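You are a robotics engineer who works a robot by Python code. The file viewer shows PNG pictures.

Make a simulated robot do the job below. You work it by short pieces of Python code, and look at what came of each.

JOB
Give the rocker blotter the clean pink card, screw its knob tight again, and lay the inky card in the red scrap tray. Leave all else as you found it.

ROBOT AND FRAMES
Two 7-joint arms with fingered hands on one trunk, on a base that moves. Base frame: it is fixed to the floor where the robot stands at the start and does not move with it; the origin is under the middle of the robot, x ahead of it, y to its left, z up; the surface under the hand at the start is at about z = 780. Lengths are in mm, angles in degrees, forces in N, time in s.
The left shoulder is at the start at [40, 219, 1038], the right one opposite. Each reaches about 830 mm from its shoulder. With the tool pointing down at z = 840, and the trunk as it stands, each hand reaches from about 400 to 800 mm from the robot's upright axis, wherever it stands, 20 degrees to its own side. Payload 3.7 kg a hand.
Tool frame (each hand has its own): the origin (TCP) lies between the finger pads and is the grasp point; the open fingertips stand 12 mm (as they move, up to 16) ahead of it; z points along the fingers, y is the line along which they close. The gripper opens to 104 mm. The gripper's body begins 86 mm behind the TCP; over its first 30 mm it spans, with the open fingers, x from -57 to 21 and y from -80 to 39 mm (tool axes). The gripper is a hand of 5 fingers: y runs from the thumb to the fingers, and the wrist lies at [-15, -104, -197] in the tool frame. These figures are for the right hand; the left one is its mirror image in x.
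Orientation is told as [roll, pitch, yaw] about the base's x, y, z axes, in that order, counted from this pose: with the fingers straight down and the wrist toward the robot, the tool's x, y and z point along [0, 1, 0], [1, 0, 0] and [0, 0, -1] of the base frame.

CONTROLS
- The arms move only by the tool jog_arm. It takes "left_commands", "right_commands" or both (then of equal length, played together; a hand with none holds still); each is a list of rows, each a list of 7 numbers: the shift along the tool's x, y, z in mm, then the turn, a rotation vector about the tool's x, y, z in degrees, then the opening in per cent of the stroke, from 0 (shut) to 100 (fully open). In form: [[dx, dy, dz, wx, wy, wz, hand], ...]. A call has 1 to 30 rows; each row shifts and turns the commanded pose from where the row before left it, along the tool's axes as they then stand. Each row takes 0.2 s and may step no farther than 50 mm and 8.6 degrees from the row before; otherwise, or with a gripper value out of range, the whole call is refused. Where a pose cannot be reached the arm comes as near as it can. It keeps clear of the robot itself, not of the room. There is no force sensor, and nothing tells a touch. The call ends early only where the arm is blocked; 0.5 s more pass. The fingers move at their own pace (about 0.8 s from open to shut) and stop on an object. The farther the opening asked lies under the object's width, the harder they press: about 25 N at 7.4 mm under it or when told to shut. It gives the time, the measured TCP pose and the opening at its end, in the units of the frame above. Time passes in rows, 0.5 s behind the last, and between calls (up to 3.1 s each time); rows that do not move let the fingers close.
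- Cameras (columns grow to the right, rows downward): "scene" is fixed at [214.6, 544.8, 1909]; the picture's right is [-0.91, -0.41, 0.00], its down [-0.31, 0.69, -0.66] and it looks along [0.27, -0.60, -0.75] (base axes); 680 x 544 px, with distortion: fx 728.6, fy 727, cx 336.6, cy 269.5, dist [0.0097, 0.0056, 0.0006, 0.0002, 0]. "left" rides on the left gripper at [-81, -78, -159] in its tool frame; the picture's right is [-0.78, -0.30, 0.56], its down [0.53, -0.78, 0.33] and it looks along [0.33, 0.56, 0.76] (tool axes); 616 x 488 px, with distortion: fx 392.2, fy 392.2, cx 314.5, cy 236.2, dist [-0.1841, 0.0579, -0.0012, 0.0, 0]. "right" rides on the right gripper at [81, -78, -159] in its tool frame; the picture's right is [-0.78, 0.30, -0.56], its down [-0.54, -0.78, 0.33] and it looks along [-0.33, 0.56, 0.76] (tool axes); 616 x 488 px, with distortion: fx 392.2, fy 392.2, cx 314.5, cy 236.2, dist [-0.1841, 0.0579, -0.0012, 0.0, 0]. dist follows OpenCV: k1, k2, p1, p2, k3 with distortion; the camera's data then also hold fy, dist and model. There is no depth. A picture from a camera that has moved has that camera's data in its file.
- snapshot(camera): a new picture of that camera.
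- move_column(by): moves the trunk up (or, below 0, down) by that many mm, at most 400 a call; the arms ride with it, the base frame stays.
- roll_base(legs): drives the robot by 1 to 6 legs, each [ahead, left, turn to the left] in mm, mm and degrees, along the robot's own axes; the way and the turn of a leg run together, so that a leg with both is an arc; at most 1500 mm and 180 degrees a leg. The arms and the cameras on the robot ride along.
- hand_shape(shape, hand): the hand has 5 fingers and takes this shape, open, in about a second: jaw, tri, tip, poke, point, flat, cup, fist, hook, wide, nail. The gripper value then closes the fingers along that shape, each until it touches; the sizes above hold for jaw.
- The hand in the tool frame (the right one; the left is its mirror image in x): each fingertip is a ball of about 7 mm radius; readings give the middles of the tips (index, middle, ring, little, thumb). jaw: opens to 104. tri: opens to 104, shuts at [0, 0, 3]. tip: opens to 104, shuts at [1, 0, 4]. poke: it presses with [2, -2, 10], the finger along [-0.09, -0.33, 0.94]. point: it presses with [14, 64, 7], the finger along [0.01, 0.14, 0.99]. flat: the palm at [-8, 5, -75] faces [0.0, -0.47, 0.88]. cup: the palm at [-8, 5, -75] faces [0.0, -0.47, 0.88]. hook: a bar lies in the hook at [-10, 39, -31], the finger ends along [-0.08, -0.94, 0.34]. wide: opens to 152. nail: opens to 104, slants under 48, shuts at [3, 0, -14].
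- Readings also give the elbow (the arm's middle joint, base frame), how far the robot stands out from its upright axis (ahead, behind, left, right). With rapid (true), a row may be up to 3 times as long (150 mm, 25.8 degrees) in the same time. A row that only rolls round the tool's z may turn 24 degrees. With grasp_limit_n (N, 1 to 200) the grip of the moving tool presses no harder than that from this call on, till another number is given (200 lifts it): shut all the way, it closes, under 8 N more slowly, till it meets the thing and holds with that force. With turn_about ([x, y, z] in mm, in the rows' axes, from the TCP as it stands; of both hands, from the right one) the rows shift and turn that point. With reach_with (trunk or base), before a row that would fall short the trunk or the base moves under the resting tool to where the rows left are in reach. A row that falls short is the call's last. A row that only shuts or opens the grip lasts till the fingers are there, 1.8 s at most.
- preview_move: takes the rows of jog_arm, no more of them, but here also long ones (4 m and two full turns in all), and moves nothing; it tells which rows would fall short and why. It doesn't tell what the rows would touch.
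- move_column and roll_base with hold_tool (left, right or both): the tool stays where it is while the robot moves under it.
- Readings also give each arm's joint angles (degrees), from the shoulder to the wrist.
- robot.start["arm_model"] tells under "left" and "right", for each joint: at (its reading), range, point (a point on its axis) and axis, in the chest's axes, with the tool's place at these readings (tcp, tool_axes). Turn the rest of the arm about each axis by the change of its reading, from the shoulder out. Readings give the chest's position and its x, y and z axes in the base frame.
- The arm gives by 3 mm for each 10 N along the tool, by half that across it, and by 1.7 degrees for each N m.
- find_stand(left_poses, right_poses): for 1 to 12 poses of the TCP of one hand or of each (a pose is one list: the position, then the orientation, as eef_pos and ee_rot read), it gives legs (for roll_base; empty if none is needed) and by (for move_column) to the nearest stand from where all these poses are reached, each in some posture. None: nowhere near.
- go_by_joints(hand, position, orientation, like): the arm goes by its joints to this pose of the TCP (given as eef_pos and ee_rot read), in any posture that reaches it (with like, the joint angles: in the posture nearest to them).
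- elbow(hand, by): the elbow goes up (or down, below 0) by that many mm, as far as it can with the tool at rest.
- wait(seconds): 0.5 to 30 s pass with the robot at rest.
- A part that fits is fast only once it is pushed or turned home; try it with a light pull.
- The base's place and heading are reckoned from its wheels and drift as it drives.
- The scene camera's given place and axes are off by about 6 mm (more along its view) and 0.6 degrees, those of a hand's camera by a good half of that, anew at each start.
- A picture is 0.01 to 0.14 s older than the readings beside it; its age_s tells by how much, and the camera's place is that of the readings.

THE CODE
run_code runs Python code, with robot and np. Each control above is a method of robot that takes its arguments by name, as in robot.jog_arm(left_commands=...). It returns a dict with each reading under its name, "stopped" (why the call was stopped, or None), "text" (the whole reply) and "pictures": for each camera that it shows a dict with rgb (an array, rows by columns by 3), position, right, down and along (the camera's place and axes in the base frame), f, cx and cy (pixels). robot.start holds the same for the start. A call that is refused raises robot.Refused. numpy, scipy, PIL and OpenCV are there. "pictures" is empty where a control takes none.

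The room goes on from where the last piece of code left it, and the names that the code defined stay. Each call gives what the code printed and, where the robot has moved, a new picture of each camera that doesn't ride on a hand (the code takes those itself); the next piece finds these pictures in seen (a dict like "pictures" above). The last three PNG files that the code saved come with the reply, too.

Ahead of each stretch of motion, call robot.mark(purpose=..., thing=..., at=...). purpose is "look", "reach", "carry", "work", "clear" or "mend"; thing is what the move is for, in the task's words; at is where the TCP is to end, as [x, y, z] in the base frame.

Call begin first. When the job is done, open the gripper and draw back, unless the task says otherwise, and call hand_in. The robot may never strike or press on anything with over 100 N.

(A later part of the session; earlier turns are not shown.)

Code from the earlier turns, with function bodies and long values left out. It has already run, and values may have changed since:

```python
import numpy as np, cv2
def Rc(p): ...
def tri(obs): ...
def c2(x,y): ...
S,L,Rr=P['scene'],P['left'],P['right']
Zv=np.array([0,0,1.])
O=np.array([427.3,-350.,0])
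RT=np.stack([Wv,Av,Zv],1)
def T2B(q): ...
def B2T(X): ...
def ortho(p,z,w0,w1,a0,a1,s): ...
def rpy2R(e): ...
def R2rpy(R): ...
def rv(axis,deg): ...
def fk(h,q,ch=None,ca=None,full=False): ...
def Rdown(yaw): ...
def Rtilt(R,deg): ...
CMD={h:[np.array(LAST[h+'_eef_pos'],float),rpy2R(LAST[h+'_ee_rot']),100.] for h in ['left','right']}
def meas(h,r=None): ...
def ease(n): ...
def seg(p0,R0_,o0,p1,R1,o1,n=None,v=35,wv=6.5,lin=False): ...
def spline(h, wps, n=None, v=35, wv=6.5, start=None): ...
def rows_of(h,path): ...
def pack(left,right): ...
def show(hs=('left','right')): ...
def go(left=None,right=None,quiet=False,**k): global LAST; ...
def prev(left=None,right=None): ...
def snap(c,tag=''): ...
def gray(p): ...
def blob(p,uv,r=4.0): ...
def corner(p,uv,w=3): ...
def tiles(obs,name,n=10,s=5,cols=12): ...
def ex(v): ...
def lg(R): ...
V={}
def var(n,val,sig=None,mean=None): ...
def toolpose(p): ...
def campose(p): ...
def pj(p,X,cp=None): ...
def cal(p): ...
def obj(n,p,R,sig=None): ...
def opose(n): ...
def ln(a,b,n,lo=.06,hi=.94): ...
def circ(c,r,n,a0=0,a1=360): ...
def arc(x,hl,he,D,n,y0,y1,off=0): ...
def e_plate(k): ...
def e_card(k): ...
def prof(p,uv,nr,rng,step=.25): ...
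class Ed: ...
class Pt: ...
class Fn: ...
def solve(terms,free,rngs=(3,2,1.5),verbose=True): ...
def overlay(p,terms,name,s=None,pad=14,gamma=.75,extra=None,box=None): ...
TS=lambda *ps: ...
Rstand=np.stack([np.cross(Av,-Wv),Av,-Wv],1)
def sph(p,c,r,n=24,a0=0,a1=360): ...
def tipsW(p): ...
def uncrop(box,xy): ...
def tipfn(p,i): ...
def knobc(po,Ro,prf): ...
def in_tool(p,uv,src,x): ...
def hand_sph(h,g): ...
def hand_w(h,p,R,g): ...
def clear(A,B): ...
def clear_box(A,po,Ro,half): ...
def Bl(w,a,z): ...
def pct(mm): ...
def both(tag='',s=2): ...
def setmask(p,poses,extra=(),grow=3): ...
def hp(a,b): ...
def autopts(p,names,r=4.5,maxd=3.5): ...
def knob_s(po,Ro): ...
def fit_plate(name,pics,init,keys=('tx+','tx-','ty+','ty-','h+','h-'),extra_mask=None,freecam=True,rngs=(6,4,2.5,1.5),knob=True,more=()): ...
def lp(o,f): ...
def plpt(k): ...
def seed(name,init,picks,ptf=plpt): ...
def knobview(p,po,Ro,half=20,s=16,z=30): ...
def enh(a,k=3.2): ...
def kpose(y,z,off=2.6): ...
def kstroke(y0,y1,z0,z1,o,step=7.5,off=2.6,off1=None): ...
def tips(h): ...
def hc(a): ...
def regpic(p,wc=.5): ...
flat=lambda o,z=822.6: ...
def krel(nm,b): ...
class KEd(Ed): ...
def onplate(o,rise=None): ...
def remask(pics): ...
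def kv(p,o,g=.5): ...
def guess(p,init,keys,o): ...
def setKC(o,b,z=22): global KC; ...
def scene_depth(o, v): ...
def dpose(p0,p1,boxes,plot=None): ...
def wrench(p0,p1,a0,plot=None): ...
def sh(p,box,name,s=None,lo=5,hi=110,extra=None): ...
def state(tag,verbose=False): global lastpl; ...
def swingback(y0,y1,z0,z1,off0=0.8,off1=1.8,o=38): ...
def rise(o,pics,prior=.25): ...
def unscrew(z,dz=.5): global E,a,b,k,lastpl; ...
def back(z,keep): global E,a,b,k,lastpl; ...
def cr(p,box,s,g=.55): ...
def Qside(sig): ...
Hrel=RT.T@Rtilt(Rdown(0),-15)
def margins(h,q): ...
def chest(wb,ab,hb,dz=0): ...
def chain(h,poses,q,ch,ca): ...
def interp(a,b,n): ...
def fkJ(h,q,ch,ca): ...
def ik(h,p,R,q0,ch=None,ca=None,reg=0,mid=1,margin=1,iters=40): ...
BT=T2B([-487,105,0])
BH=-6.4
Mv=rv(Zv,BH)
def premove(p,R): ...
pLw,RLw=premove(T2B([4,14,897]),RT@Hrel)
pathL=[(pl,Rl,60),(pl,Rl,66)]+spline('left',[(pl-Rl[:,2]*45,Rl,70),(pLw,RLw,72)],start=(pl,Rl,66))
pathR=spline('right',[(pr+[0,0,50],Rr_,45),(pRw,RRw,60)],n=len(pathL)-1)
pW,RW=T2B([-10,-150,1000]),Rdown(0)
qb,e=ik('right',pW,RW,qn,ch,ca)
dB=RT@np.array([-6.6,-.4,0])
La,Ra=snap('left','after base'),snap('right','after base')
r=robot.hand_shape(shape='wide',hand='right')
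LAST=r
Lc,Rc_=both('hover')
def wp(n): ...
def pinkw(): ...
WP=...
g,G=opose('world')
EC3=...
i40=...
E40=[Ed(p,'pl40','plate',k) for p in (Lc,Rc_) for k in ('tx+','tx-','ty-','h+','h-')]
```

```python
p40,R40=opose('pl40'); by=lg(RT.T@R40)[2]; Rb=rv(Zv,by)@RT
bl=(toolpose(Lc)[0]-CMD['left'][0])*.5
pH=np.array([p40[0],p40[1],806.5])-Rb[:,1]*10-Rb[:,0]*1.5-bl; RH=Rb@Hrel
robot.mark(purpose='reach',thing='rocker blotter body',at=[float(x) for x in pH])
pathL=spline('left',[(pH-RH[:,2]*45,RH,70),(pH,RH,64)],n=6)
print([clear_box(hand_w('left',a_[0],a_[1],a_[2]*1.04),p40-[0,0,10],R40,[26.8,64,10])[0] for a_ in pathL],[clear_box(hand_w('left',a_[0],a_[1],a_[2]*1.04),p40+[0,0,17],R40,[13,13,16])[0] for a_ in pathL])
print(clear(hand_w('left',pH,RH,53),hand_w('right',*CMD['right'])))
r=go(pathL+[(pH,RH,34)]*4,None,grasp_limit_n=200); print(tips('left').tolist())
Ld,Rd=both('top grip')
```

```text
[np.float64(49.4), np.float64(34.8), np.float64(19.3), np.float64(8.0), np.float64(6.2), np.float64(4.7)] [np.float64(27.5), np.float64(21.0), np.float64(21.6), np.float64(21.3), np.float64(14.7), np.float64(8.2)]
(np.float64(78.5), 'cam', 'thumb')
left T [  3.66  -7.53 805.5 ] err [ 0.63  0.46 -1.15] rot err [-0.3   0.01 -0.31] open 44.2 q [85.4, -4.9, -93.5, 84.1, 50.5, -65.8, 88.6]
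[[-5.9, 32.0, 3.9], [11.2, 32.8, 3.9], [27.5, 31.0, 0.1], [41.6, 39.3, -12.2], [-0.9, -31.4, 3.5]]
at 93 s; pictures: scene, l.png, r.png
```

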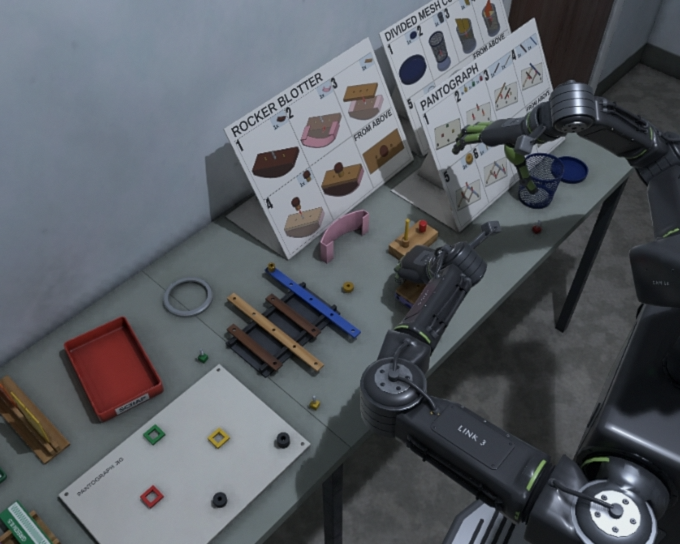

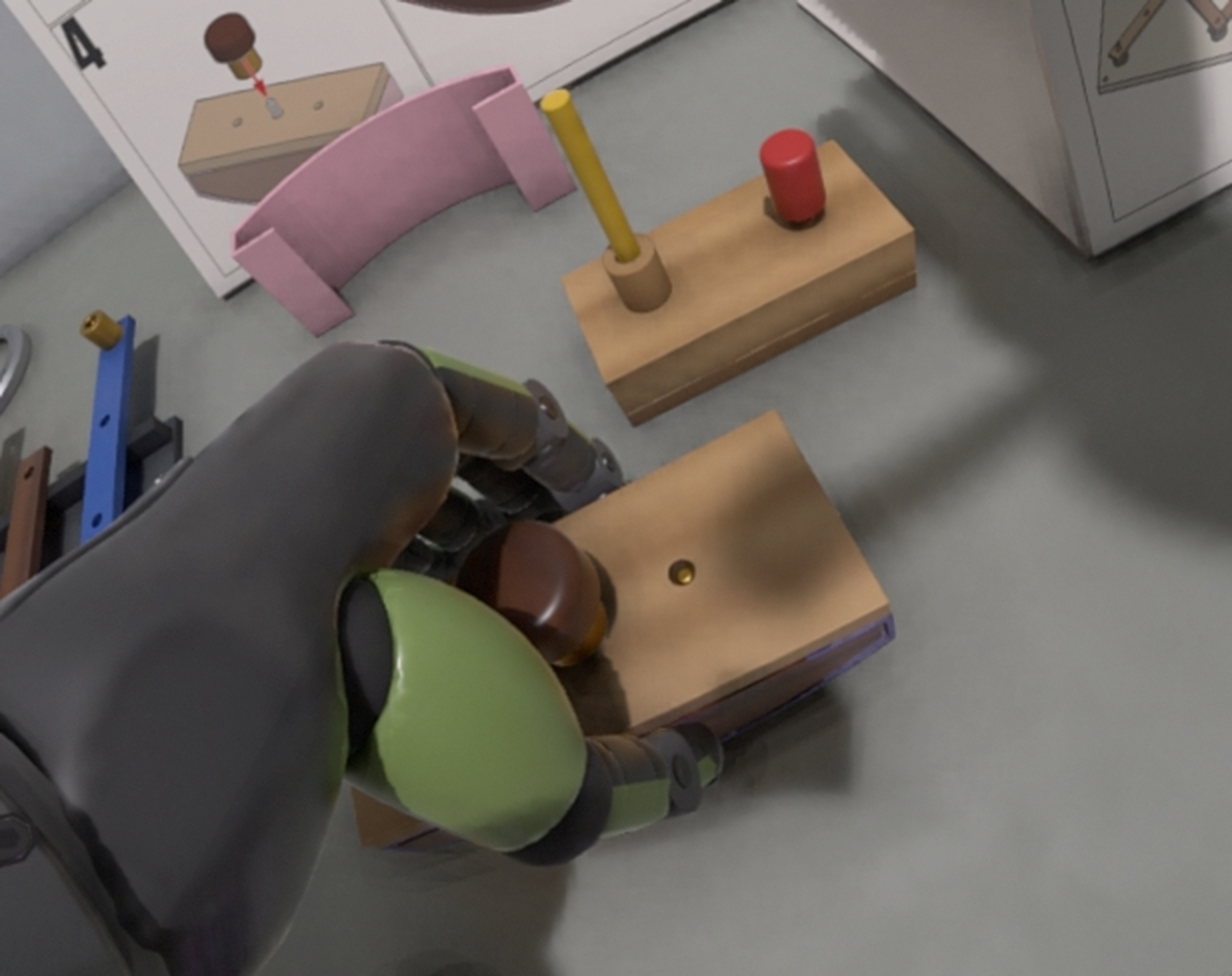

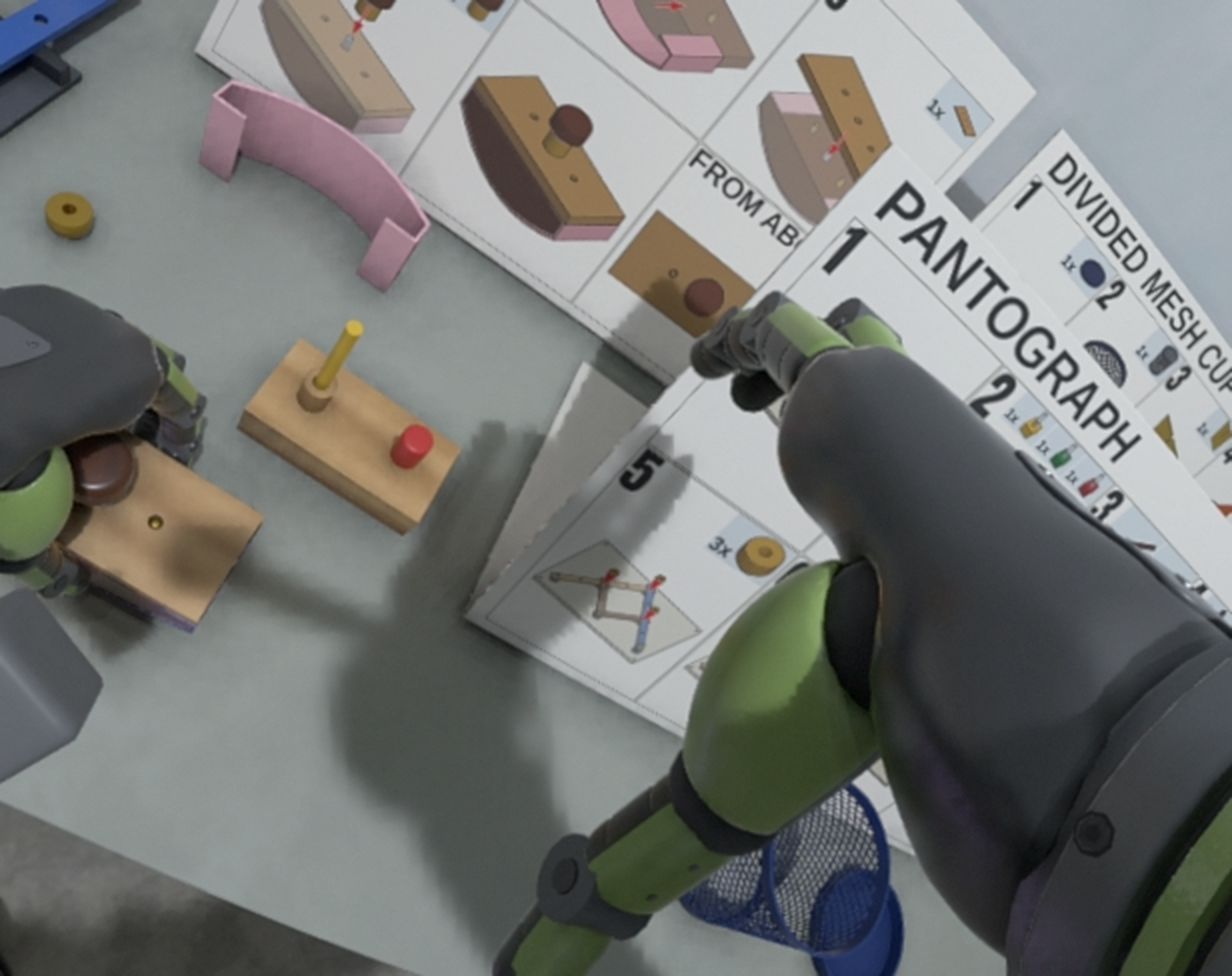

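```python
sh(Ld,(385,280,460,350),'a.png',hi=170); sh(Ld,(165,385,240,440),'b.png',hi=130); sh(Lc,(425,305,490,365),'c.png',hi=170)
```

```text
at 93 s; pictures: a.png, b.png, c.png
```

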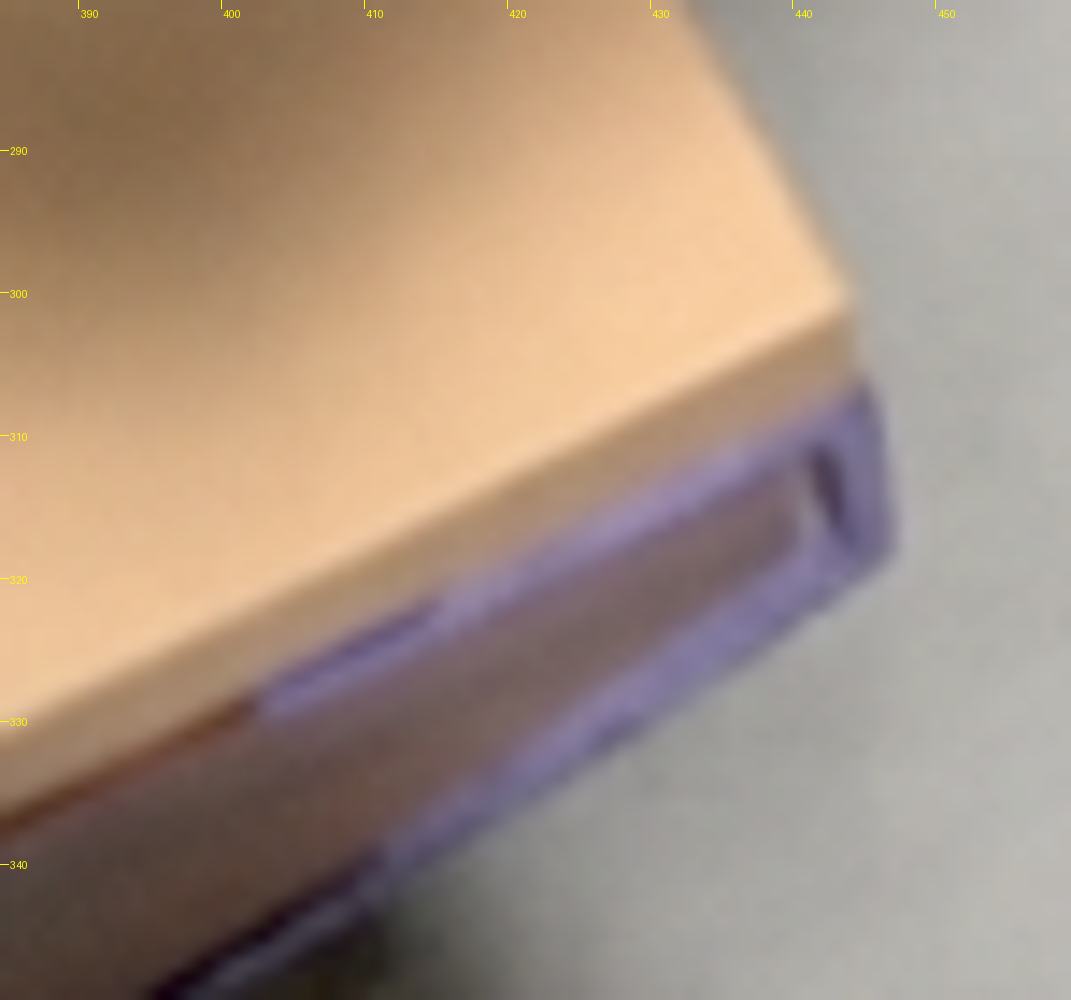

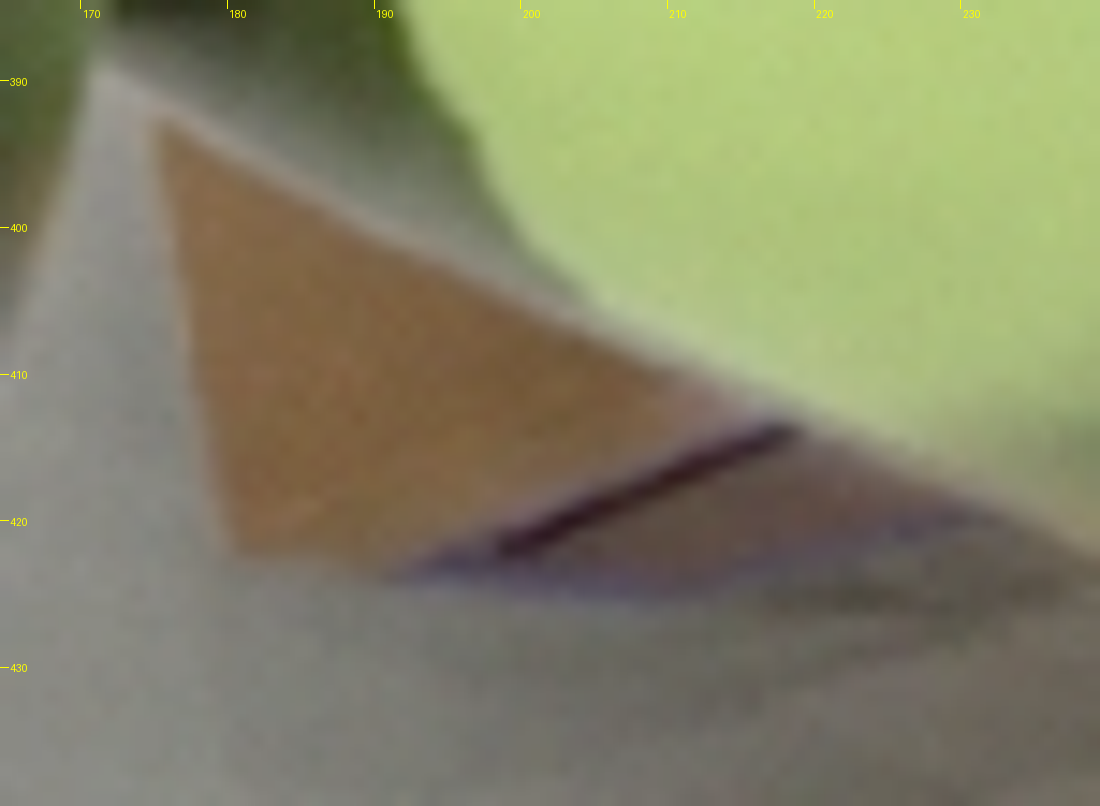

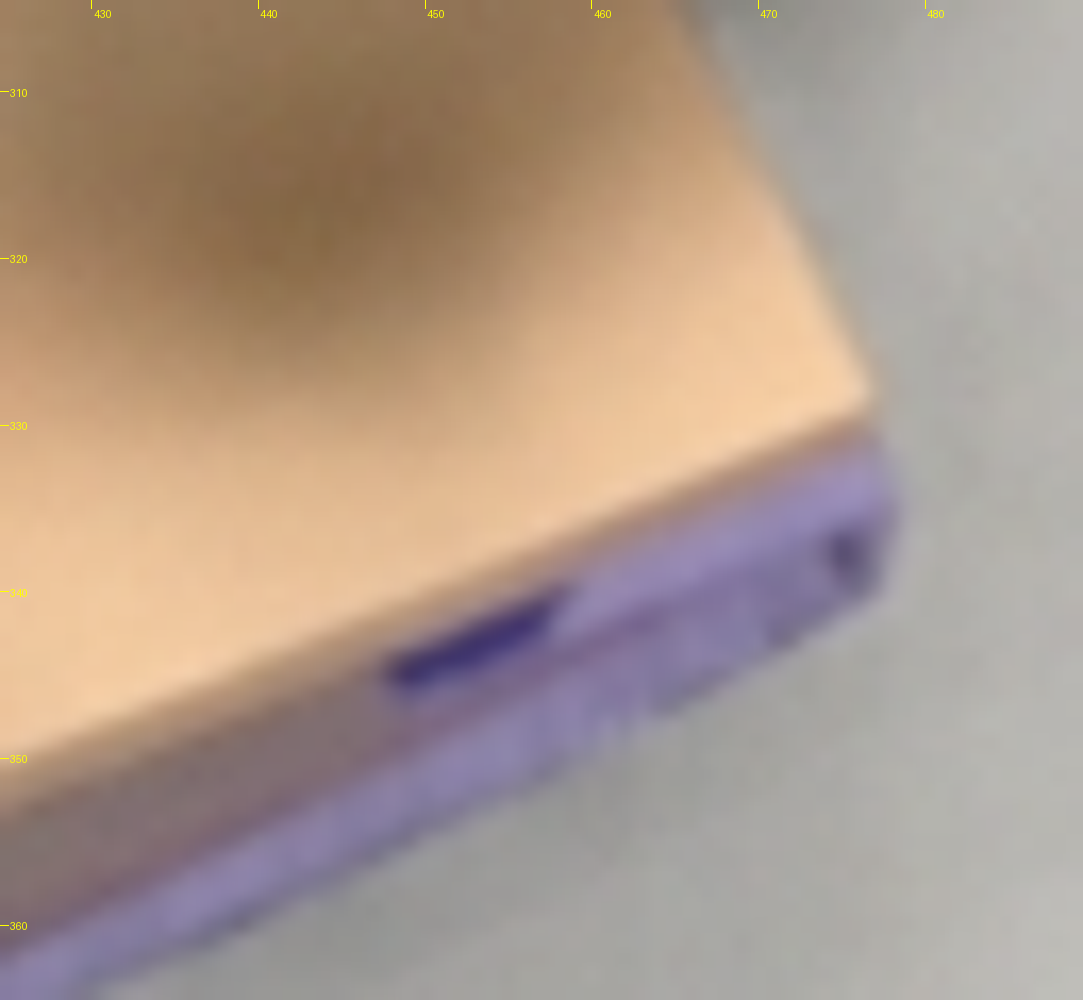

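```python
def QE(beta,rho): return rv(Zv,beta)@RT@rv([1,0,0],-rho)
GT=10
Grel=np.stack([[0,0,1.],[0,-1,0],[1,0,0]],1)@rv([0,1,0],-GT)   # right tool axes in the card frame
print(Grel[:,2], (Rstand.T@Rtilt(Rdown(90),-GT)).round(2))
def Rgrasp(pc,Rc__,side=-1,depth=14,zc=-11.3): return pc+Rc__@np.array([side*(26.5-depth),0,zc]),Rc__@Grel
ql=np.array(LAST['left_joint angles']); qr=np.array(LAST['right_joint angles'])
ch,ca=T2B([-493,105,1040]),Mv
hrel_p=np.array([-1.5,-10,-8.4]) # left TCP in the body frame (origin: middle of the tab plane)
def sheet_clear(A):
    n=RT@np.array([-np.cos(np.radians(29.2)),0,np.sin(np.radians(29.2))]); Q=(A[0]-O)@RT; m=(Q[:,1]-A[1]<-176)&(Q[:,2]-A[1]<1045)
    return round(float(((A[0]-T2B([52,0,779]))@n-A[1])[m].min()),0) if m.any() else 999
def table_clear(A):
    Q=(A[0]-O)@RT; return round(float((np.hypot(np.maximum(-115-Q[:,0],0),np.maximum(Q[:,2]-780,0))-A[1]).min()),0)
for loc in ([0,10,940],[10,0,980]):
  for beta in (15,30,45):
    for rho in (95,112):
        Q=QE(beta,rho); pb=T2B(loc); Lp=(pb+Q@hrel_p,Q@Hrel)
        e,m,q1=chain('left',interp((CMD['left'][0]+[0,0,60],CMD['left'][1]),Lp,4),ql,ch,ca)
        Rp=Rgrasp(pb,Q); Ro=(Rp[0]-Q[:,0]*75,Rp[1])
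        e2,m2,q2=chain('right',interp(tuple(CMD['right'][:2]),Ro,4)+[Rp],qr,ch,ca)
        A=hand_w('left',*Lp,53); B=hand_w('right',*Rp,128)
        print(loc,beta,rho,'L %.0f/%.0f'%(e,m),q1[-1].round(),'elb',B2T(fk('left',q1[-1],ch,ca,True)[2][3]).round(),'R %.0f/%.0f'%(e2,m2),q2[-2].round(),'elb',B2T(fk('right',q2[-2],ch,ca,True)[2][3]).round(),clear(A,B),table_clear(A),table_clear(B))
```

```text
[ 0.98  0.   -0.17] [[-0.17  0.   -0.98]
 [ 0.    1.   -0.  ]
 [ 0.98 -0.   -0.17]]
[0, 10, 940] 15 95 L 0/16 [ 21.  -7. -44.  98.  10. -11. 103.] elb [-366.  306.  753.] R 206/1 [  2.  58. -54. 140. -98. -76.  97.] elb [-338. -350.  859.] (np.float64(24.7), 'thumb', 'index') 43.0 51.0
[0, 10, 940] 15 112 L 0/16 [ 23.  -7. -50.  87.  47.  15.  77.] elb [-359.  306.  756.] R 208/1 [ 10.  68. -62. 140. -98. -74.  90.] elb [-317. -374.  911.] (np.float64(24.7), 'thumb', 'index') -4.0 47.0
[0, 10, 940] 30 95 L 0/8 [ 12. -15. -43.  99. -44. -16. 139.] elb [-404.  250.  748.] R 157/1 [ 20.  77. -72. 136. -98. -79. 123.] elb [-310. -390.  960.] (np.float64(24.7), 'thumb', 'index') 57.0 34.0
[0, 10, 940] 30 112 L 0/16 [ 28.  -6. -63.  87.  85.  38.  39.] elb [-336.  314.  768.] R 155/1 [  26.   83.  -76.  134. -104.  -74.  119.] elb [-314. -398.  989.] (np.float64(24.7), 'thumb', 'index') 12.0 27.0
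[0, 10, 940] 45 95 L 0/5 [ 13. -18. -51.  95. -79. -34. 167.] elb [-400.  235.  754.] R 73/1 [  39.   85.  -87.  127. -105.  -75.  151.] elb [-315. -401. 1006.] (np.float64(24.7), 'thumb', 'index') 69.0 12.0
[0, 10, 940] 45 112 L 0/11 [ 33. -10. -72.  82.  92.  61.  28.] elb [-314.  294.  785.] R 70/1 [  40.   87.  -85.  123. -116.  -72.  147.] elb [-319. -403. 1015.] (np.float64(24.7), 'thumb', 'index') 22.0 9.0
[10, 0, 980] 15 95 L 0/15 [ 27.  -8. -45.  98.   2. -17. 114.] elb [-337.  302.  769.] R 186/1 [  9.  64. -55. 143. -89. -77.  94.] elb [-315. -363.  891.] (np.float64(24.7), 'thumb', 'index') 79.0 71.0
[10, 0, 980] 15 112 L 0/10 [ 23. -13. -44.  89.  46.   7.  74.] elb [-354.  274.  764.] R 187/1 [ 19.  75. -64. 143. -90. -74.  89.] elb [-306. -385.  948.] (np.float64(24.7), 'thumb', 'index') 31.0 70.0
[10, 0, 980] 30 95 L 0/8 [ 21. -15. -47.  99. -42. -25. 143.] elb [-362.  260.  762.] R 138/1 [ 31.  84. -76. 141. -91. -78. 125.] elb [-312. -399.  997.] (np.float64(24.7), 'thumb', 'index') 88.0 59.0
[10, 0, 980] 30 112 L 0/16 [ 36.  -6. -67.  88.  98.  42.  31.] elb [-301.  316.  793.] R 137/1 [ 35.  89. -79. 138. -99. -71. 121.] elb [-324. -405. 1021.] (np.float64(24.7), 'thumb', 'index') 38.0 56.0
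[10, 0, 980] 45 95 L 0/5 [ 22. -18. -55.  95. -68. -43. 162.] elb [-357.  242.  770.] R 56/1 [  45.   91.  -86.  130. -101.  -71.  155.] elb [-331. -407. 1031.] (np.float64(24.7), 'thumb', 'index') 96.0 46.0
[10, 0, 980] 45 112 L 107/1 [ 29. -15. -62.  84. -90. -50. 171.] elb [-328.  265.  781.] R 53/1 [  44.   92.  -82.  126. -113.  -68.  152.] elb [-334. -408. 1037.] (np.float64(24.7), 'thumb', 'index') 45.0 49.0
at 93 s; pictures: none, as the robot has not moved
```

```python
def trace(h,path,q):
    out=[]
    for p,R,*_ in path:
        q,e=ik(h,p,R,q,ch,ca,iters=14); out.append((q,e))
    return out
for loc,beta,rho in [([10,0,980],30,105),([10,0,1010],25,105),([30,0,1000],25,105)]:
    Q=QE(beta,rho); pb=T2B(loc); Rp=Rgrasp(pb,Q); Ro=(Rp[0]-Q[:,0]*70,Rp[1])
    path=spline('right',[(*Ro,100),(*Rp,100)])
    tr=trace('right',path,qr); print(loc,beta,len(path))
    for (q,e),pa in list(zip(tr,path))[1::3]: print('  ',q.round(),round(e),B2T(fk('right',q,ch,ca,True)[2][3]).round(),B2T(fk('right',q,ch,ca,True)[2][5]).round())
    r=robot.preview_move(**pack(None,path)); print(r['text'][:400])
```

```text
[10, 0, 980] 30 19
   [ 85.  81. -53. 128.  72. -90.  53.] 0 [-278. -389. 1047.] [-144. -163. 1179.]
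   [ 80.  92. -55. 142.  59. -71.  60.] 0 [-334. -408. 1051.] [-197. -161. 1132.]
   [ 73. 105. -67. 143.  19. -51.  81.] 91 [-400. -416. 1067.] [-201. -200. 1070.]
   [ 69. 105. -91. 143. -42. -53. 109.] 103 [-399. -416. 1063.] [-215. -207.  971.]
   [ 50.  92. -90. 143. -80. -68. 120.] 19 [-336. -409. 1035.] [-232. -167.  906.]
   [ 39.  83. -80. 137. -93. -71. 121.] 0 [-304. -396.  997.] [-209. -146.  877.]
right hand would fall short: row 6, 7, 8, 9, 10, 11, 12, 13, 14, 15, 16 (row 6: joint 4 at its end (1 is at the shoulder); short by 5.0 mm and 3.0 degrees; another posture of the arm reaches the last pose; with reach_with the robot looks for a place from which the rows are in reach)
right fingertips at the last pose, as now bent (base frame): [[408.0, -340.0, 1061.0], [410.0, -357.0, 1065.0], [406
[10, 0, 1010] 25 19
   [ 88.  80. -55. 128.  73. -91.  54.] 0 [-273. -386. 1050.] [-146. -158. 1184.]
   [ 87.  87. -58. 142.  60. -79.  61.] 0 [-311. -402. 1050.] [-202. -146. 1145.]
   [ 78.  99. -64. 143.  28. -63.  76.] 103 [-372. -415. 1057.] [-199. -181. 1098.]
   [ 70. 105. -83. 143. -28. -59.  99.] 158 [-400. -416. 1065.] [-206. -206. 1003.]
   [ 54.  91. -88. 143. -70. -70. 108.] 67 [-333. -408. 1035.] [-219. -162.  923.]
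   [ 42.  82. -78. 143. -84. -72. 110.] 0 [-300. -395.  997.] [-220. -127.  907.]
right hand would fall short: row 6, 7, 8, 9, 10, 11, 12, 13, 14, 15, 16 (row 6: joint 4 at its end (1 is at the shoulder); short by 7.0 mm and 4.0 degrees; another posture of the arm reaches the last pose; with reach_with the robot looks for a place from which the rows are in reach)
right fingertips at the last pose, as now bent (base frame): [[410.0, -338.0, 1091.0], [409.0, -354.0, 1095.0], [404
[30, 0, 1000] 25 19
   [ 87.  79. -55. 127.  72. -91.  53.] 0 [-271. -386. 1050.] [-143. -157. 1182.]
   [ 86.  87. -59. 141.  58. -78.  61.] 0 [-308. -400. 1049.] [-193. -146. 1141.]
   [ 76.  96. -64. 143.  25. -63.  77.] 83 [-355. -412. 1054.] [-192. -171. 1086.]
   [ 64.  98. -79. 143. -29. -61.  99.] 117 [-365. -414. 1057.] [-197. -182.  992.]
   [ 48.  88. -82. 143. -69. -69. 109.] 36 [-318. -403. 1023.] [-215. -148.  922.]
   [ 39.  80. -74. 138. -84. -70. 112.] 0 [-294. -390.  986.] [-200. -127.  897.]
right hand would fall short: row 6, 7, 8, 9, 10, 11, 12, 13, 14, 15, 16 (row 6: joint 4 at its end (1 is at the shoulder); short by 4.0 mm and 3.0 degrees; another posture of the arm reaches the last pose; with reach_with the robot looks for a place from which the rows are in reach)
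right fingertips at the last pose, as now bent (base frame): [[429.0, -344.0, 1081.0], [428.0, -360.0, 1085.0], [423
at 93 s; pictures: scene
```

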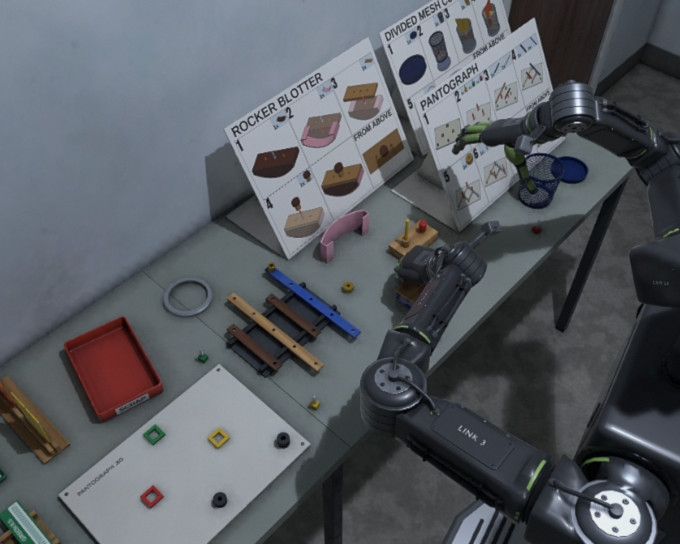

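```python
WR={'right':np.array([-15.,-104,-197]),'left':np.array([15.,-104,-197])}
def wspline(h,wps,start=None,frac=1.0,**k):
    # as spline, but the interpolated point lies toward the wrist
    o=WR[h]*frac; s0=tuple(CMD[h]) if start is None else start
    tr=lambda w:(w[0]+w[1]@o,w[1],w[2])
    return [(p-R@o,R,g) for p,R,g in spline(h,[tr(w) for w in wps],start=tr(s0),**k)]
def summ(h,path,q):
    tr=trace(h,path,q); return max(e for q,e in tr),min(margins(h,q) for q,e in tr),tr[-1][0]
pl,Rl,ol=CMD['left']
for loc in ([60,40,980],[90,60,990],[70,90,980]):
  for beta in (30,42):
    for rho in (108,):
        Q=QE(beta,rho); pb=T2B(loc); Lp=(pb+Q@hrel_p,Q@Hrel)
        pL=spline('left',[(pl+[0,0,50],Rl,34),(*Lp,34)]); e,m,q1=summ('left',pL,ql)
        Rp=Rgrasp(pb,Q); Ro=(Rp[0]-Q[:,0]*72,Rp[1])
        pR=wspline('right',[(*Ro,100),(*Rp,100)]); e2,m2,q2=summ('right',pR,qr)
        print(loc,beta,rho,'L %.0f/%.0f'%(e,m),q1.round(),'elb',B2T(fk('left',q1,ch,ca,True)[2][3]).round(),'R %.0f/%.0f'%(e2,m2),q2.round(),table_clear(hand_w('left',*Lp,53)),table_clear(hand_w('right',*Rp,128)),min(sheet_clear(hand_w('right',a_[0],a_[1],150)) for a_ in pR))
```

```text
[60, 40, 980] 30 108 L 22/1 [ 18. -22. -29.  86.  -6.   3. 104.] elb [-370.  226.  769.] R 0/9 [ 33.  61. -56. 120. -89. -50. 116.] 40.0 47.0 44.0
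[60, 40, 980] 42 108 L 15/1 [ 26. -16. -46.  85. -90. -29. 171.] elb [-339.  258.  776.] R 0/13 [  45.   66.  -68.  114. -101.  -50.  141.] 40.0 47.0 48.0
[90, 60, 990] 30 108 L 6/1 [ 24. -22. -27.  81.  -1.   3. 104.] elb [-340.  233.  783.] R 0/13 [ 35.  54. -52. 114. -89. -43. 115.] 50.0 57.0 46.0
[90, 60, 990] 42 108 L 18/1 [ 28. -18. -39.  82. -90. -24. 171.] elb [-326.  254.  785.] R 0/16 [  50.   60.  -69.  108. -100.  -47.  142.] 50.0 57.0 44.0
[70, 90, 980] 30 108 L 0/6 [ 21. -17. -28.  89.  -0.   1. 107.] elb [-357.  256.  766.] R 0/10 [ 34.  50. -55. 116. -87. -45. 108.] 40.0 47.0 62.0
[70, 90, 980] 42 108 L 54/1 [ 14. -22. -21.  89.   5.   4.  82.] elb [-389.  224.  762.] R 0/15 [ 43.  56. -63. 111. -99. -44. 134.] 40.0 47.0 44.0
at 93 s; pictures: none, as the robot has not moved
```

```python
def box_s(p,R,half,c=(0,0,0),n=(3,7,3)):
    G_=np.stack(np.meshgrid(*[np.linspace(-h,h,k) for h,k in zip(half,n)]),-1).reshape(-1,3)+c
    return p+G_@R.T,np.zeros(len(G_))+1,['part']*len(G_)
for loc,beta,rho in [([65,90,975],30,106),([65,90,975],34,100),([65,100,975],30,112)]:
    Q=QE(beta,rho); pb=T2B(loc); Lp=(pb+Q@hrel_p,Q@Hrel)
    pL=spline('left',[(pl+[0,0,45],Rl,34),(*Lp,34)])
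    Rp=Rgrasp(pb,Q); Ro=(Rp[0]-Q[:,0]*72,Rp[1])
    pR=wspline('right',[(*Ro,100)])
    r=robot.preview_move(**pack(pL,pR)); print(loc,beta,rho,len(pL),len(pR),r['text'][:200].split('\n')[0])
    n=max(len(pL),len(pR)); PL=pL+pL[-1:]*(n-len(pL)); PRr=pR+pR[-1:]*(n-len(pR))
    print(' hands',[clear(hand_w('left',a_[0],a_[1],53),hand_w('right',b_[0],b_[1],150))[0] for a_,b_ in zip(PL,PRr)])
    bp=lambda a_:(a_[0]-a_[1]@Hrel.T@hrel_p,a_[1]@Hrel.T)
    print(' R vs blotter',[clear_box(hand_w('right',b_[0],b_[1],150),bp(a_)[0]-bp(a_)[1][:,2]*14,bp(a_)[1],[27,64,22])[0] for a_,b_ in zip(PL,PRr)])
    print(' slide tilt',[round(np.degrees(np.arcsin(bp(a_)[1][2,0]))) for a_ in pL],'low',[round(box_s(*bp(a_),[27,64,8],(0,0,-7))[0][:,2].min()) for a_ in pL])
```

```text
[65, 90, 975] 30 106 20 17 left hand would fall short: row 20 (row 20: the arm would meet the robot's body; short by 5.0 mm and 3.0 degrees; another posture of the arm reaches the last pose; with reach_with the robot looks for 
 hands [np.float64(70.1), np.float64(60.3), np.float64(42.2), np.float64(19.5), np.float64(6.7), np.float64(11.9), np.float64(30.4), np.float64(53.4), np.float64(52.9), np.float64(40.8), np.float64(29.4), np.float64(25.3), np.float64(30.3), np.float64(41.9), np.float64(48.9), np.float64(55.9), np.float64(62.3), np.float64(65.2), np.float64(67.6), np.float64(69.6)]
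 R vs blotter [np.float64(166.9), np.float64(134.0), np.float64(106.1), np.float64(79.3), np.float64(57.6), np.float64(41.8), np.float64(23.1), np.float64(12.5), np.float64(4.5), np.float64(2.0), np.float64(12.5), np.float64(10.9), np.float64(7.9), np.float64(10.2), np.float64(11.8), np.float64(17.8), np.float64(29.4), np.float64(35.5), np.float64(42.3), np.float64(48.5)]
 slide tilt [0, 0, 1, 3, 4, 5, 6, 7, 8, 8, 8, 8, 7, 6, 5, 4, 3, 2, 1, 0] low [823, 844, 850, 855, 861, 866, 871, 876, 880, 884, 888, 892, 896, 900, 904, 907, 909, 911, 912, 913]
[65, 90, 975] 34 100 19 17 every row is in reach
 hands [np.float64(69.5), np.float64(59.7), np.float64(42.9), np.float64(20.3), np.float64(7.1), np.float64(11.3), np.float64(28.9), np.float64(51.0), np.float64(48.5), np.float64(38.9), np.float64(30.2), np.float64(29.0), np.float64(36.1), np.float64(48.6), np.float64(52.9), np.float64(58.8), np.float64(64.2), np.float64(67.1), np.float64(69.6)]
 R vs blotter [np.float64(166.3), np.float64(132.8), np.float64(103.7), np.float64(75.7), np.float64(52.8), np.float64(35.8), np.float64(16.8), np.float64(9.2), np.float64(4.1), np.float64(6.7), np.float64(18.3), np.float64(13.0), np.float64(11.2), np.float64(12.5), np.float64(14.2), np.float64(19.9), np.float64(33.8), np.float64(41.5), np.float64(48.5)]
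 slide tilt [0, 0, 1, 3, 4, 6, 7, 8, 8, 9, 8, 8, 7, 6, 5, 4, 2, 1, 0] low [823, 844, 851, 857, 862, 868, 873, 878, 883, 888, 892, 896, 899, 903, 906, 908, 910, 911, 912]
[65, 100, 975] 30 112 21 17 left hand would fall short: row 20, 21 (row 20: the arm would meet the robot's body; short by 9.0 mm and 4.0 degrees; another posture of the arm reaches the last pose; with reach_with the robot looks 
 hands [np.float64(70.5), np.float64(60.9), np.float64(42.1), np.float64(19.5), np.float64(6.5), np.float64(11.5), np.float64(30.0), np.float64(53.3), np.float64(56.4), np.float64(42.9), np.float64(28.8), np.float64(21.1), np.float64(23.1), np.float64(33.2), np.float64(45.4), np.float64(52.6), np.float64(61.1), np.float64(63.3), np.float64(65.9), np.float64(68.0), np.float64(69.6)]
 R vs blotter [np.float64(167.2), np.float64(134.6), np.float64(107.5), np.float64(81.6), np.float64(60.6), np.float64(45.7), np.float64(27.5), np.float64(15.4), np.float64(5.1), np.float64(-2.8), np.float64(4.4), np.float64(9.1), np.float64(5.4), np.float64(8.7), np.float64(10.9), np.float64(12.3), np.float64(21.7), np.float64(29.7), np.float64(36.1), np.float64(42.6), np.float64(48.5)]
 slide tilt [0, 0, 1, 3, 4, 5, 6, 7, 8, 8, 9, 9, 8, 7, 7, 6, 4, 3, 2, 1, 0] low [822, 844, 849, 854, 859, 864, 869, 873, 877, 881, 885, 889, 893, 897, 901, 905, 908, 910, 912, 914, 915]
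at 93 s; pictures: scene
```

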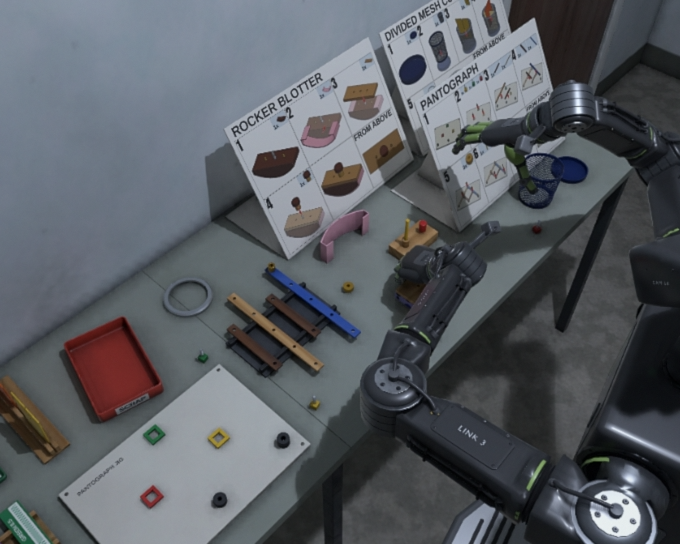

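```python
def Hpath(pb0,b0,r0,pb1,b1,r1,n,lift=40,o=34):
    out=[]
    for t in ease(n):
        u=np.clip((t-.08)/.92,0,1); Q=QE(b0+(b1-b0)*u,r0+(r1-r0)*u)
        pb=pb0+(pb1-pb0)*np.array([u,u,t])+[0,0,lift*np.sin(np.pi*t**.6)]; out.append((pb+Q@hrel_p,Q@Hrel,o))
    return out
Q0=Rl@Hrel.T; pb0=pl-Q0@hrel_p; b0=lg(RT.T@Q0)[2]; print(B2T(pb0),b0)
for loc,beta,rho in [([65,100,1010],30,110),([65,130,1000],28,110),([50,120,1020],30,112),([80,120,1020],30,112),([65,130,1030],28,120),([65,130,1000],22,110)]:
    pb=T2B(loc); Q=QE(beta,rho); pL=Hpath(pb0,b0,0,pb,beta,rho,19)
    Rp=Rgrasp(pb,Q); Ro=(Rp[0]-Q[:,0]*72,Rp[1]); pR=wspline('right',[(*Ro,100),(*Rp,100)])
    r=robot.preview_move(**pack(pL,None)); r2=robot.preview_move(**pack(None,pR)); e2,m2,q2=summ('right',pR,qr)
    print(loc,beta,rho,'|',r['text'][:130].split('\n')[0],'|',r2['text'][:130].split('\n')[0],round(m2),q2.round())
```

```text
[  4.95   1.94 815.05] -2.386364962407894
[65, 100, 1010] 30 110 | left hand would fall short: row 19 (row 19: the arm would meet the robot's body; short by 5.0 mm and 3.0 degrees; another posture  | right hand would fall short: row 15, 16, 17, 18, 19 (row 15: the arm would meet the other arm; short by 12.0 mm and 3.0 degrees; t 9 [ 37.  49. -53. 120. -80. -42. 100.]
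[65, 130, 1000] 28 110 | every row is in reach | right hand would fall short: row 13, 14, 15, 16 (row 13: the arm would meet the other arm; short by 23.0 mm and 7.0 degrees; the l 8 [ 39.  43. -57. 118. -79. -45.  93.]
[50, 120, 1020] 30 112 | every row is in reach | right hand would fall short: row 14, 15, 16, 17 (row 14: the arm would meet the other arm; short by 25.0 mm and 7.0 degrees; the l 6 [ 39.  47. -55. 122. -75. -42.  91.]
[80, 120, 1020] 30 112 | left hand would fall short: row 19 (row 19: the arm would meet the robot's body; short by 4.0 mm and 3.0 degrees; another posture  | right hand would fall short: row 15, 16, 17 (row 15: the arm would meet the other arm; short by 24.0 mm and 6.0 degrees; the last  11 [ 41.  45. -53. 116. -78. -39.  96.]
[65, 130, 1030] 28 120 | left hand would fall short: row 18, 19 (row 18: the arm would meet the robot's body; short by 3.0 mm and 2.0 degrees; another post | right hand would fall short: row 14, 15, 16, 17 (row 14: the arm would meet the other arm; short by 9.0 mm and 3.0 degrees; the la 8 [ 44.  47. -56. 120. -73. -38.  84.]
[65, 130, 1000] 22 110 | every row is in reach | right hand would fall short: row 11, 12, 13, 14, 15, 16 (row 11: the arm would meet the other arm; short by 15.0 mm and 6.0 degree 5 [ 39.  40. -58. 119. -75. -51.  83.]
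at 93 s; pictures: scene
```

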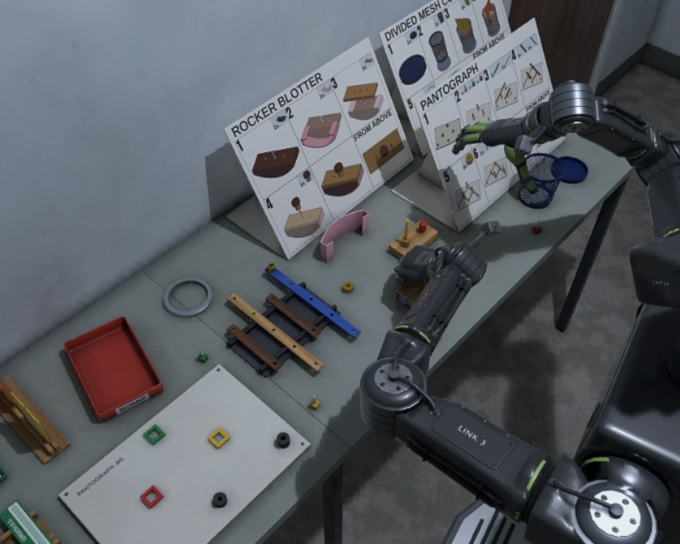

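```python
SL,SB,SR=T2B([65,130,1000]),28,110; Q=QE(SB,SR)
pL=Hpath(pb0,b0,0,SL,SB,SR,19)
Rp=Rgrasp(SL,Q); Ro=(Rp[0]-Q[:,0]*66,Rp[1])
s0=tuple(CMD['right'])
pR=[s0]*5+wspline('right',[(*Ro,100)],frac=.8)
n=max(len(pL),len(pR)); PL=pL+pL[-1:]*(n-len(pL)); PRr=pR+pR[-1:]*(n-len(pR))
bp=lambda a_:(a_[0]-a_[1]@Hrel.T@hrel_p,a_[1]@Hrel.T)
print(n,' hands',[float(clear(hand_w('left',a_[0],a_[1],53),hand_w('right',b_[0],b_[1],150))[0]) for a_,b_ in zip(PL,PRr)])
print(' R vs blotter',[float(clear_box(hand_w('right',b_[0],b_[1],150),bp(a_)[0]-bp(a_)[1][:,2]*14,bp(a_)[1],[27,64,22])[0]) for a_,b_ in zip(PL,PRr)])
print('table',[table_clear(hand_w('left',a_[0],a_[1],53)) for a_ in pL],[round(box_s(*bp(a_),[27,64,8],(0,0,-7))[0][:,2].min()) for a_ in pL])
print([B2T(a_[0]).round().tolist() for a_ in pL[:6]])
print(summ('right',pR,qr))
r=robot.preview_move(**pack(pL,pR+seg(*Ro,100,*Rp,100,n=3))); print(r['text'][:250])
```

```text
22  hands [75.7, 74.1, 83.9, 79.7, 84.8, 90.0, 101.1, 115.5, 130.7, 137.7, 130.4, 119.7, 110.8, 101.0, 89.0, 77.9, 68.2, 59.6, 54.6, 55.7, 60.2, 66.6]
 R vs blotter [169.8, 156.5, 143.3, 133.1, 127.7, 122.4, 117.4, 108.1, 99.3, 92.1, 85.4, 77.1, 67.3, 58.5, 50.7, 42.3, 33.3, 23.9, 20.1, 24.7, 34.5, 42.9]
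table [34.0, 50.0, 63.0, 76.0, 88.0, 99.0, 107.0, 114.0, 121.0, 128.0, 134.0, 139.0, 125.0, 109.0, 94.0, 82.0, 71.0, 62.0, 55.0] [822, 837, 847, 855, 861, 867, 872, 877, 881, 886, 892, 897, 904, 911, 918, 924, 929, 935, 940]
[[3.0, -8.0, 828.0], [3.0, -8.0, 844.0], [6.0, -3.0, 860.0], [9.0, 3.0, 875.0], [13.0, 10.0, 889.0], [17.0, 17.0, 903.0]]
(np.float64(5.209785393794664e-13), np.float64(4.877589445649477), array([ 40.69,  54.03, -66.89, 130.57, -77.34, -56.07,  90.85]))
every row is in reach
left fingertips at the last pose, as now bent (base frame): [[562.0, -246.0, 1019.0], [563.0, -256.0, 1005.0], [563.0, -263.0, 989.0], [571.0, -260.0, 971.0], [500.0, -259.0, 1015.0]]
right fingertips at the last pose, as now be
at 93 s; pictures: scene
```

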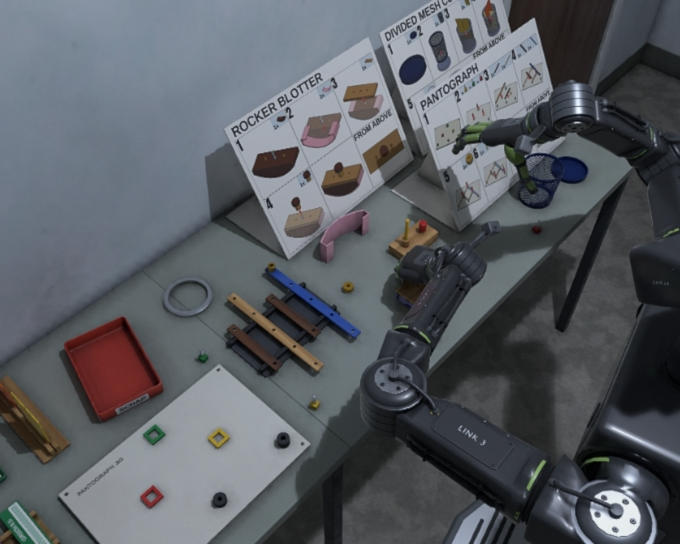

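```python
robot.mark(purpose='carry',thing='rocker blotter, held on end for the card swap; right hand toward the inky card',at=[float(x) for x in pL[-1][0]])
r=go([(pl+[0,0,7],Rl,34)]+pL,[s0]+pR); print(tips('left').tolist(),r['left_elbow'],r['right_elbow'],r['chest position'])
Le,Re=both('swap pre')
```

```text
left T [  66.55  125.   1013.5 ] err [ 0.77 -0.35  1.23] rot err [ 0.   -0.22 -0.4 ] open 43.2 q [24.2, -8.0, -28.9, 94.2, -11.6, -1.6, 129.8]
right T [   1.51   84.18 1003.9 ] err [0.83 0.41 0.04] rot err [-0.18 -0.09  0.3 ] open 151.4 q [28.8, 49.3, -52.7, 130.8, -79.0, -46.7, 87.6]
[[-5.6, 30.4, 4.1], [10.5, 31.3, 5.1], [27.5, 31.0, 0.1], [41.6, 39.3, -12.2], [-0.9, -31.4, 3.5]] [194.7, 48.4, 761.8] [96.5, -559.9, 852.5] [-7.0, -94.8, 1040.9]
at 98 s; pictures: scene, l.png, r.png
```

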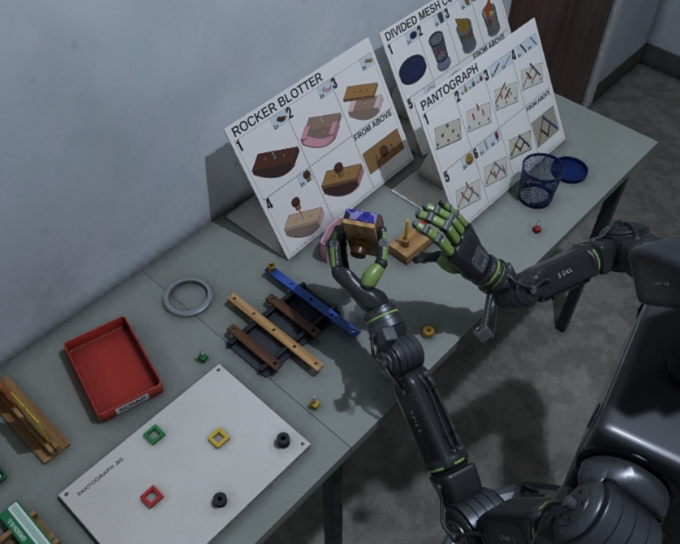

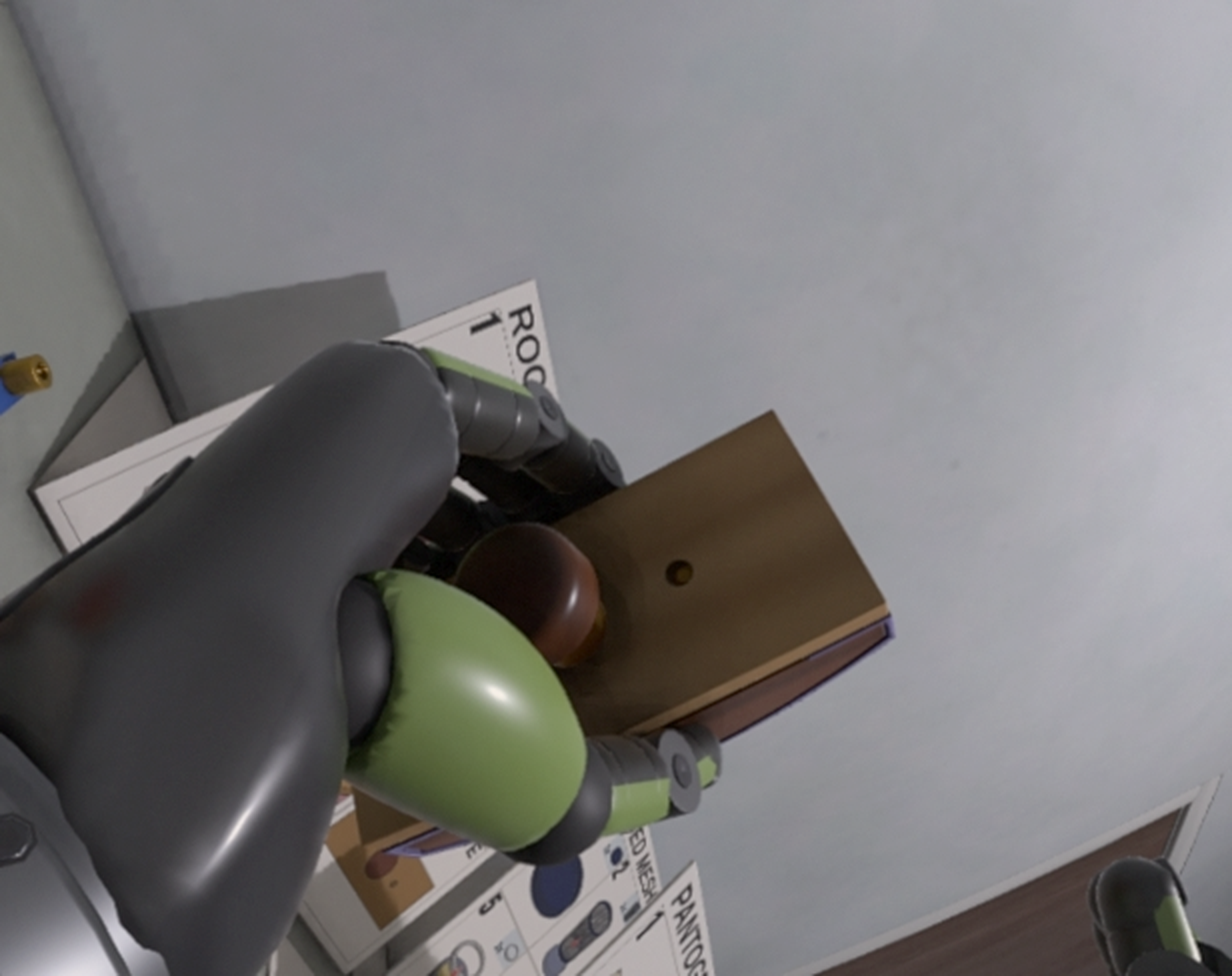

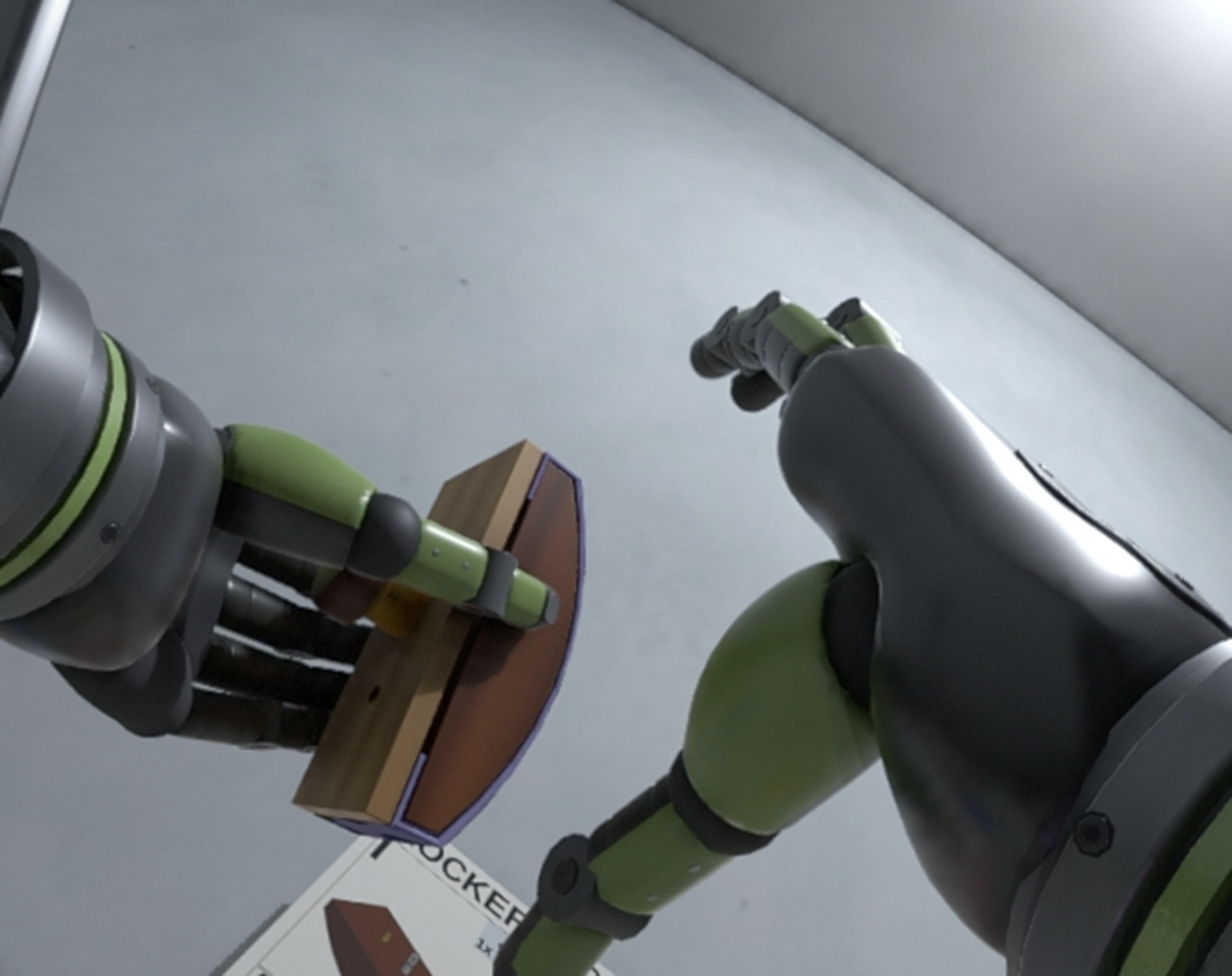

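```python
sh(Re,(235,210,310,285),'a.png',hi=170); sh(Re,(170,360,255,432),'b.png',hi=170); sh(Re,(135,205,315,435),'c.png',hi=170)
```

```text
at 98 s; pictures: a.png, b.png, c.png
```

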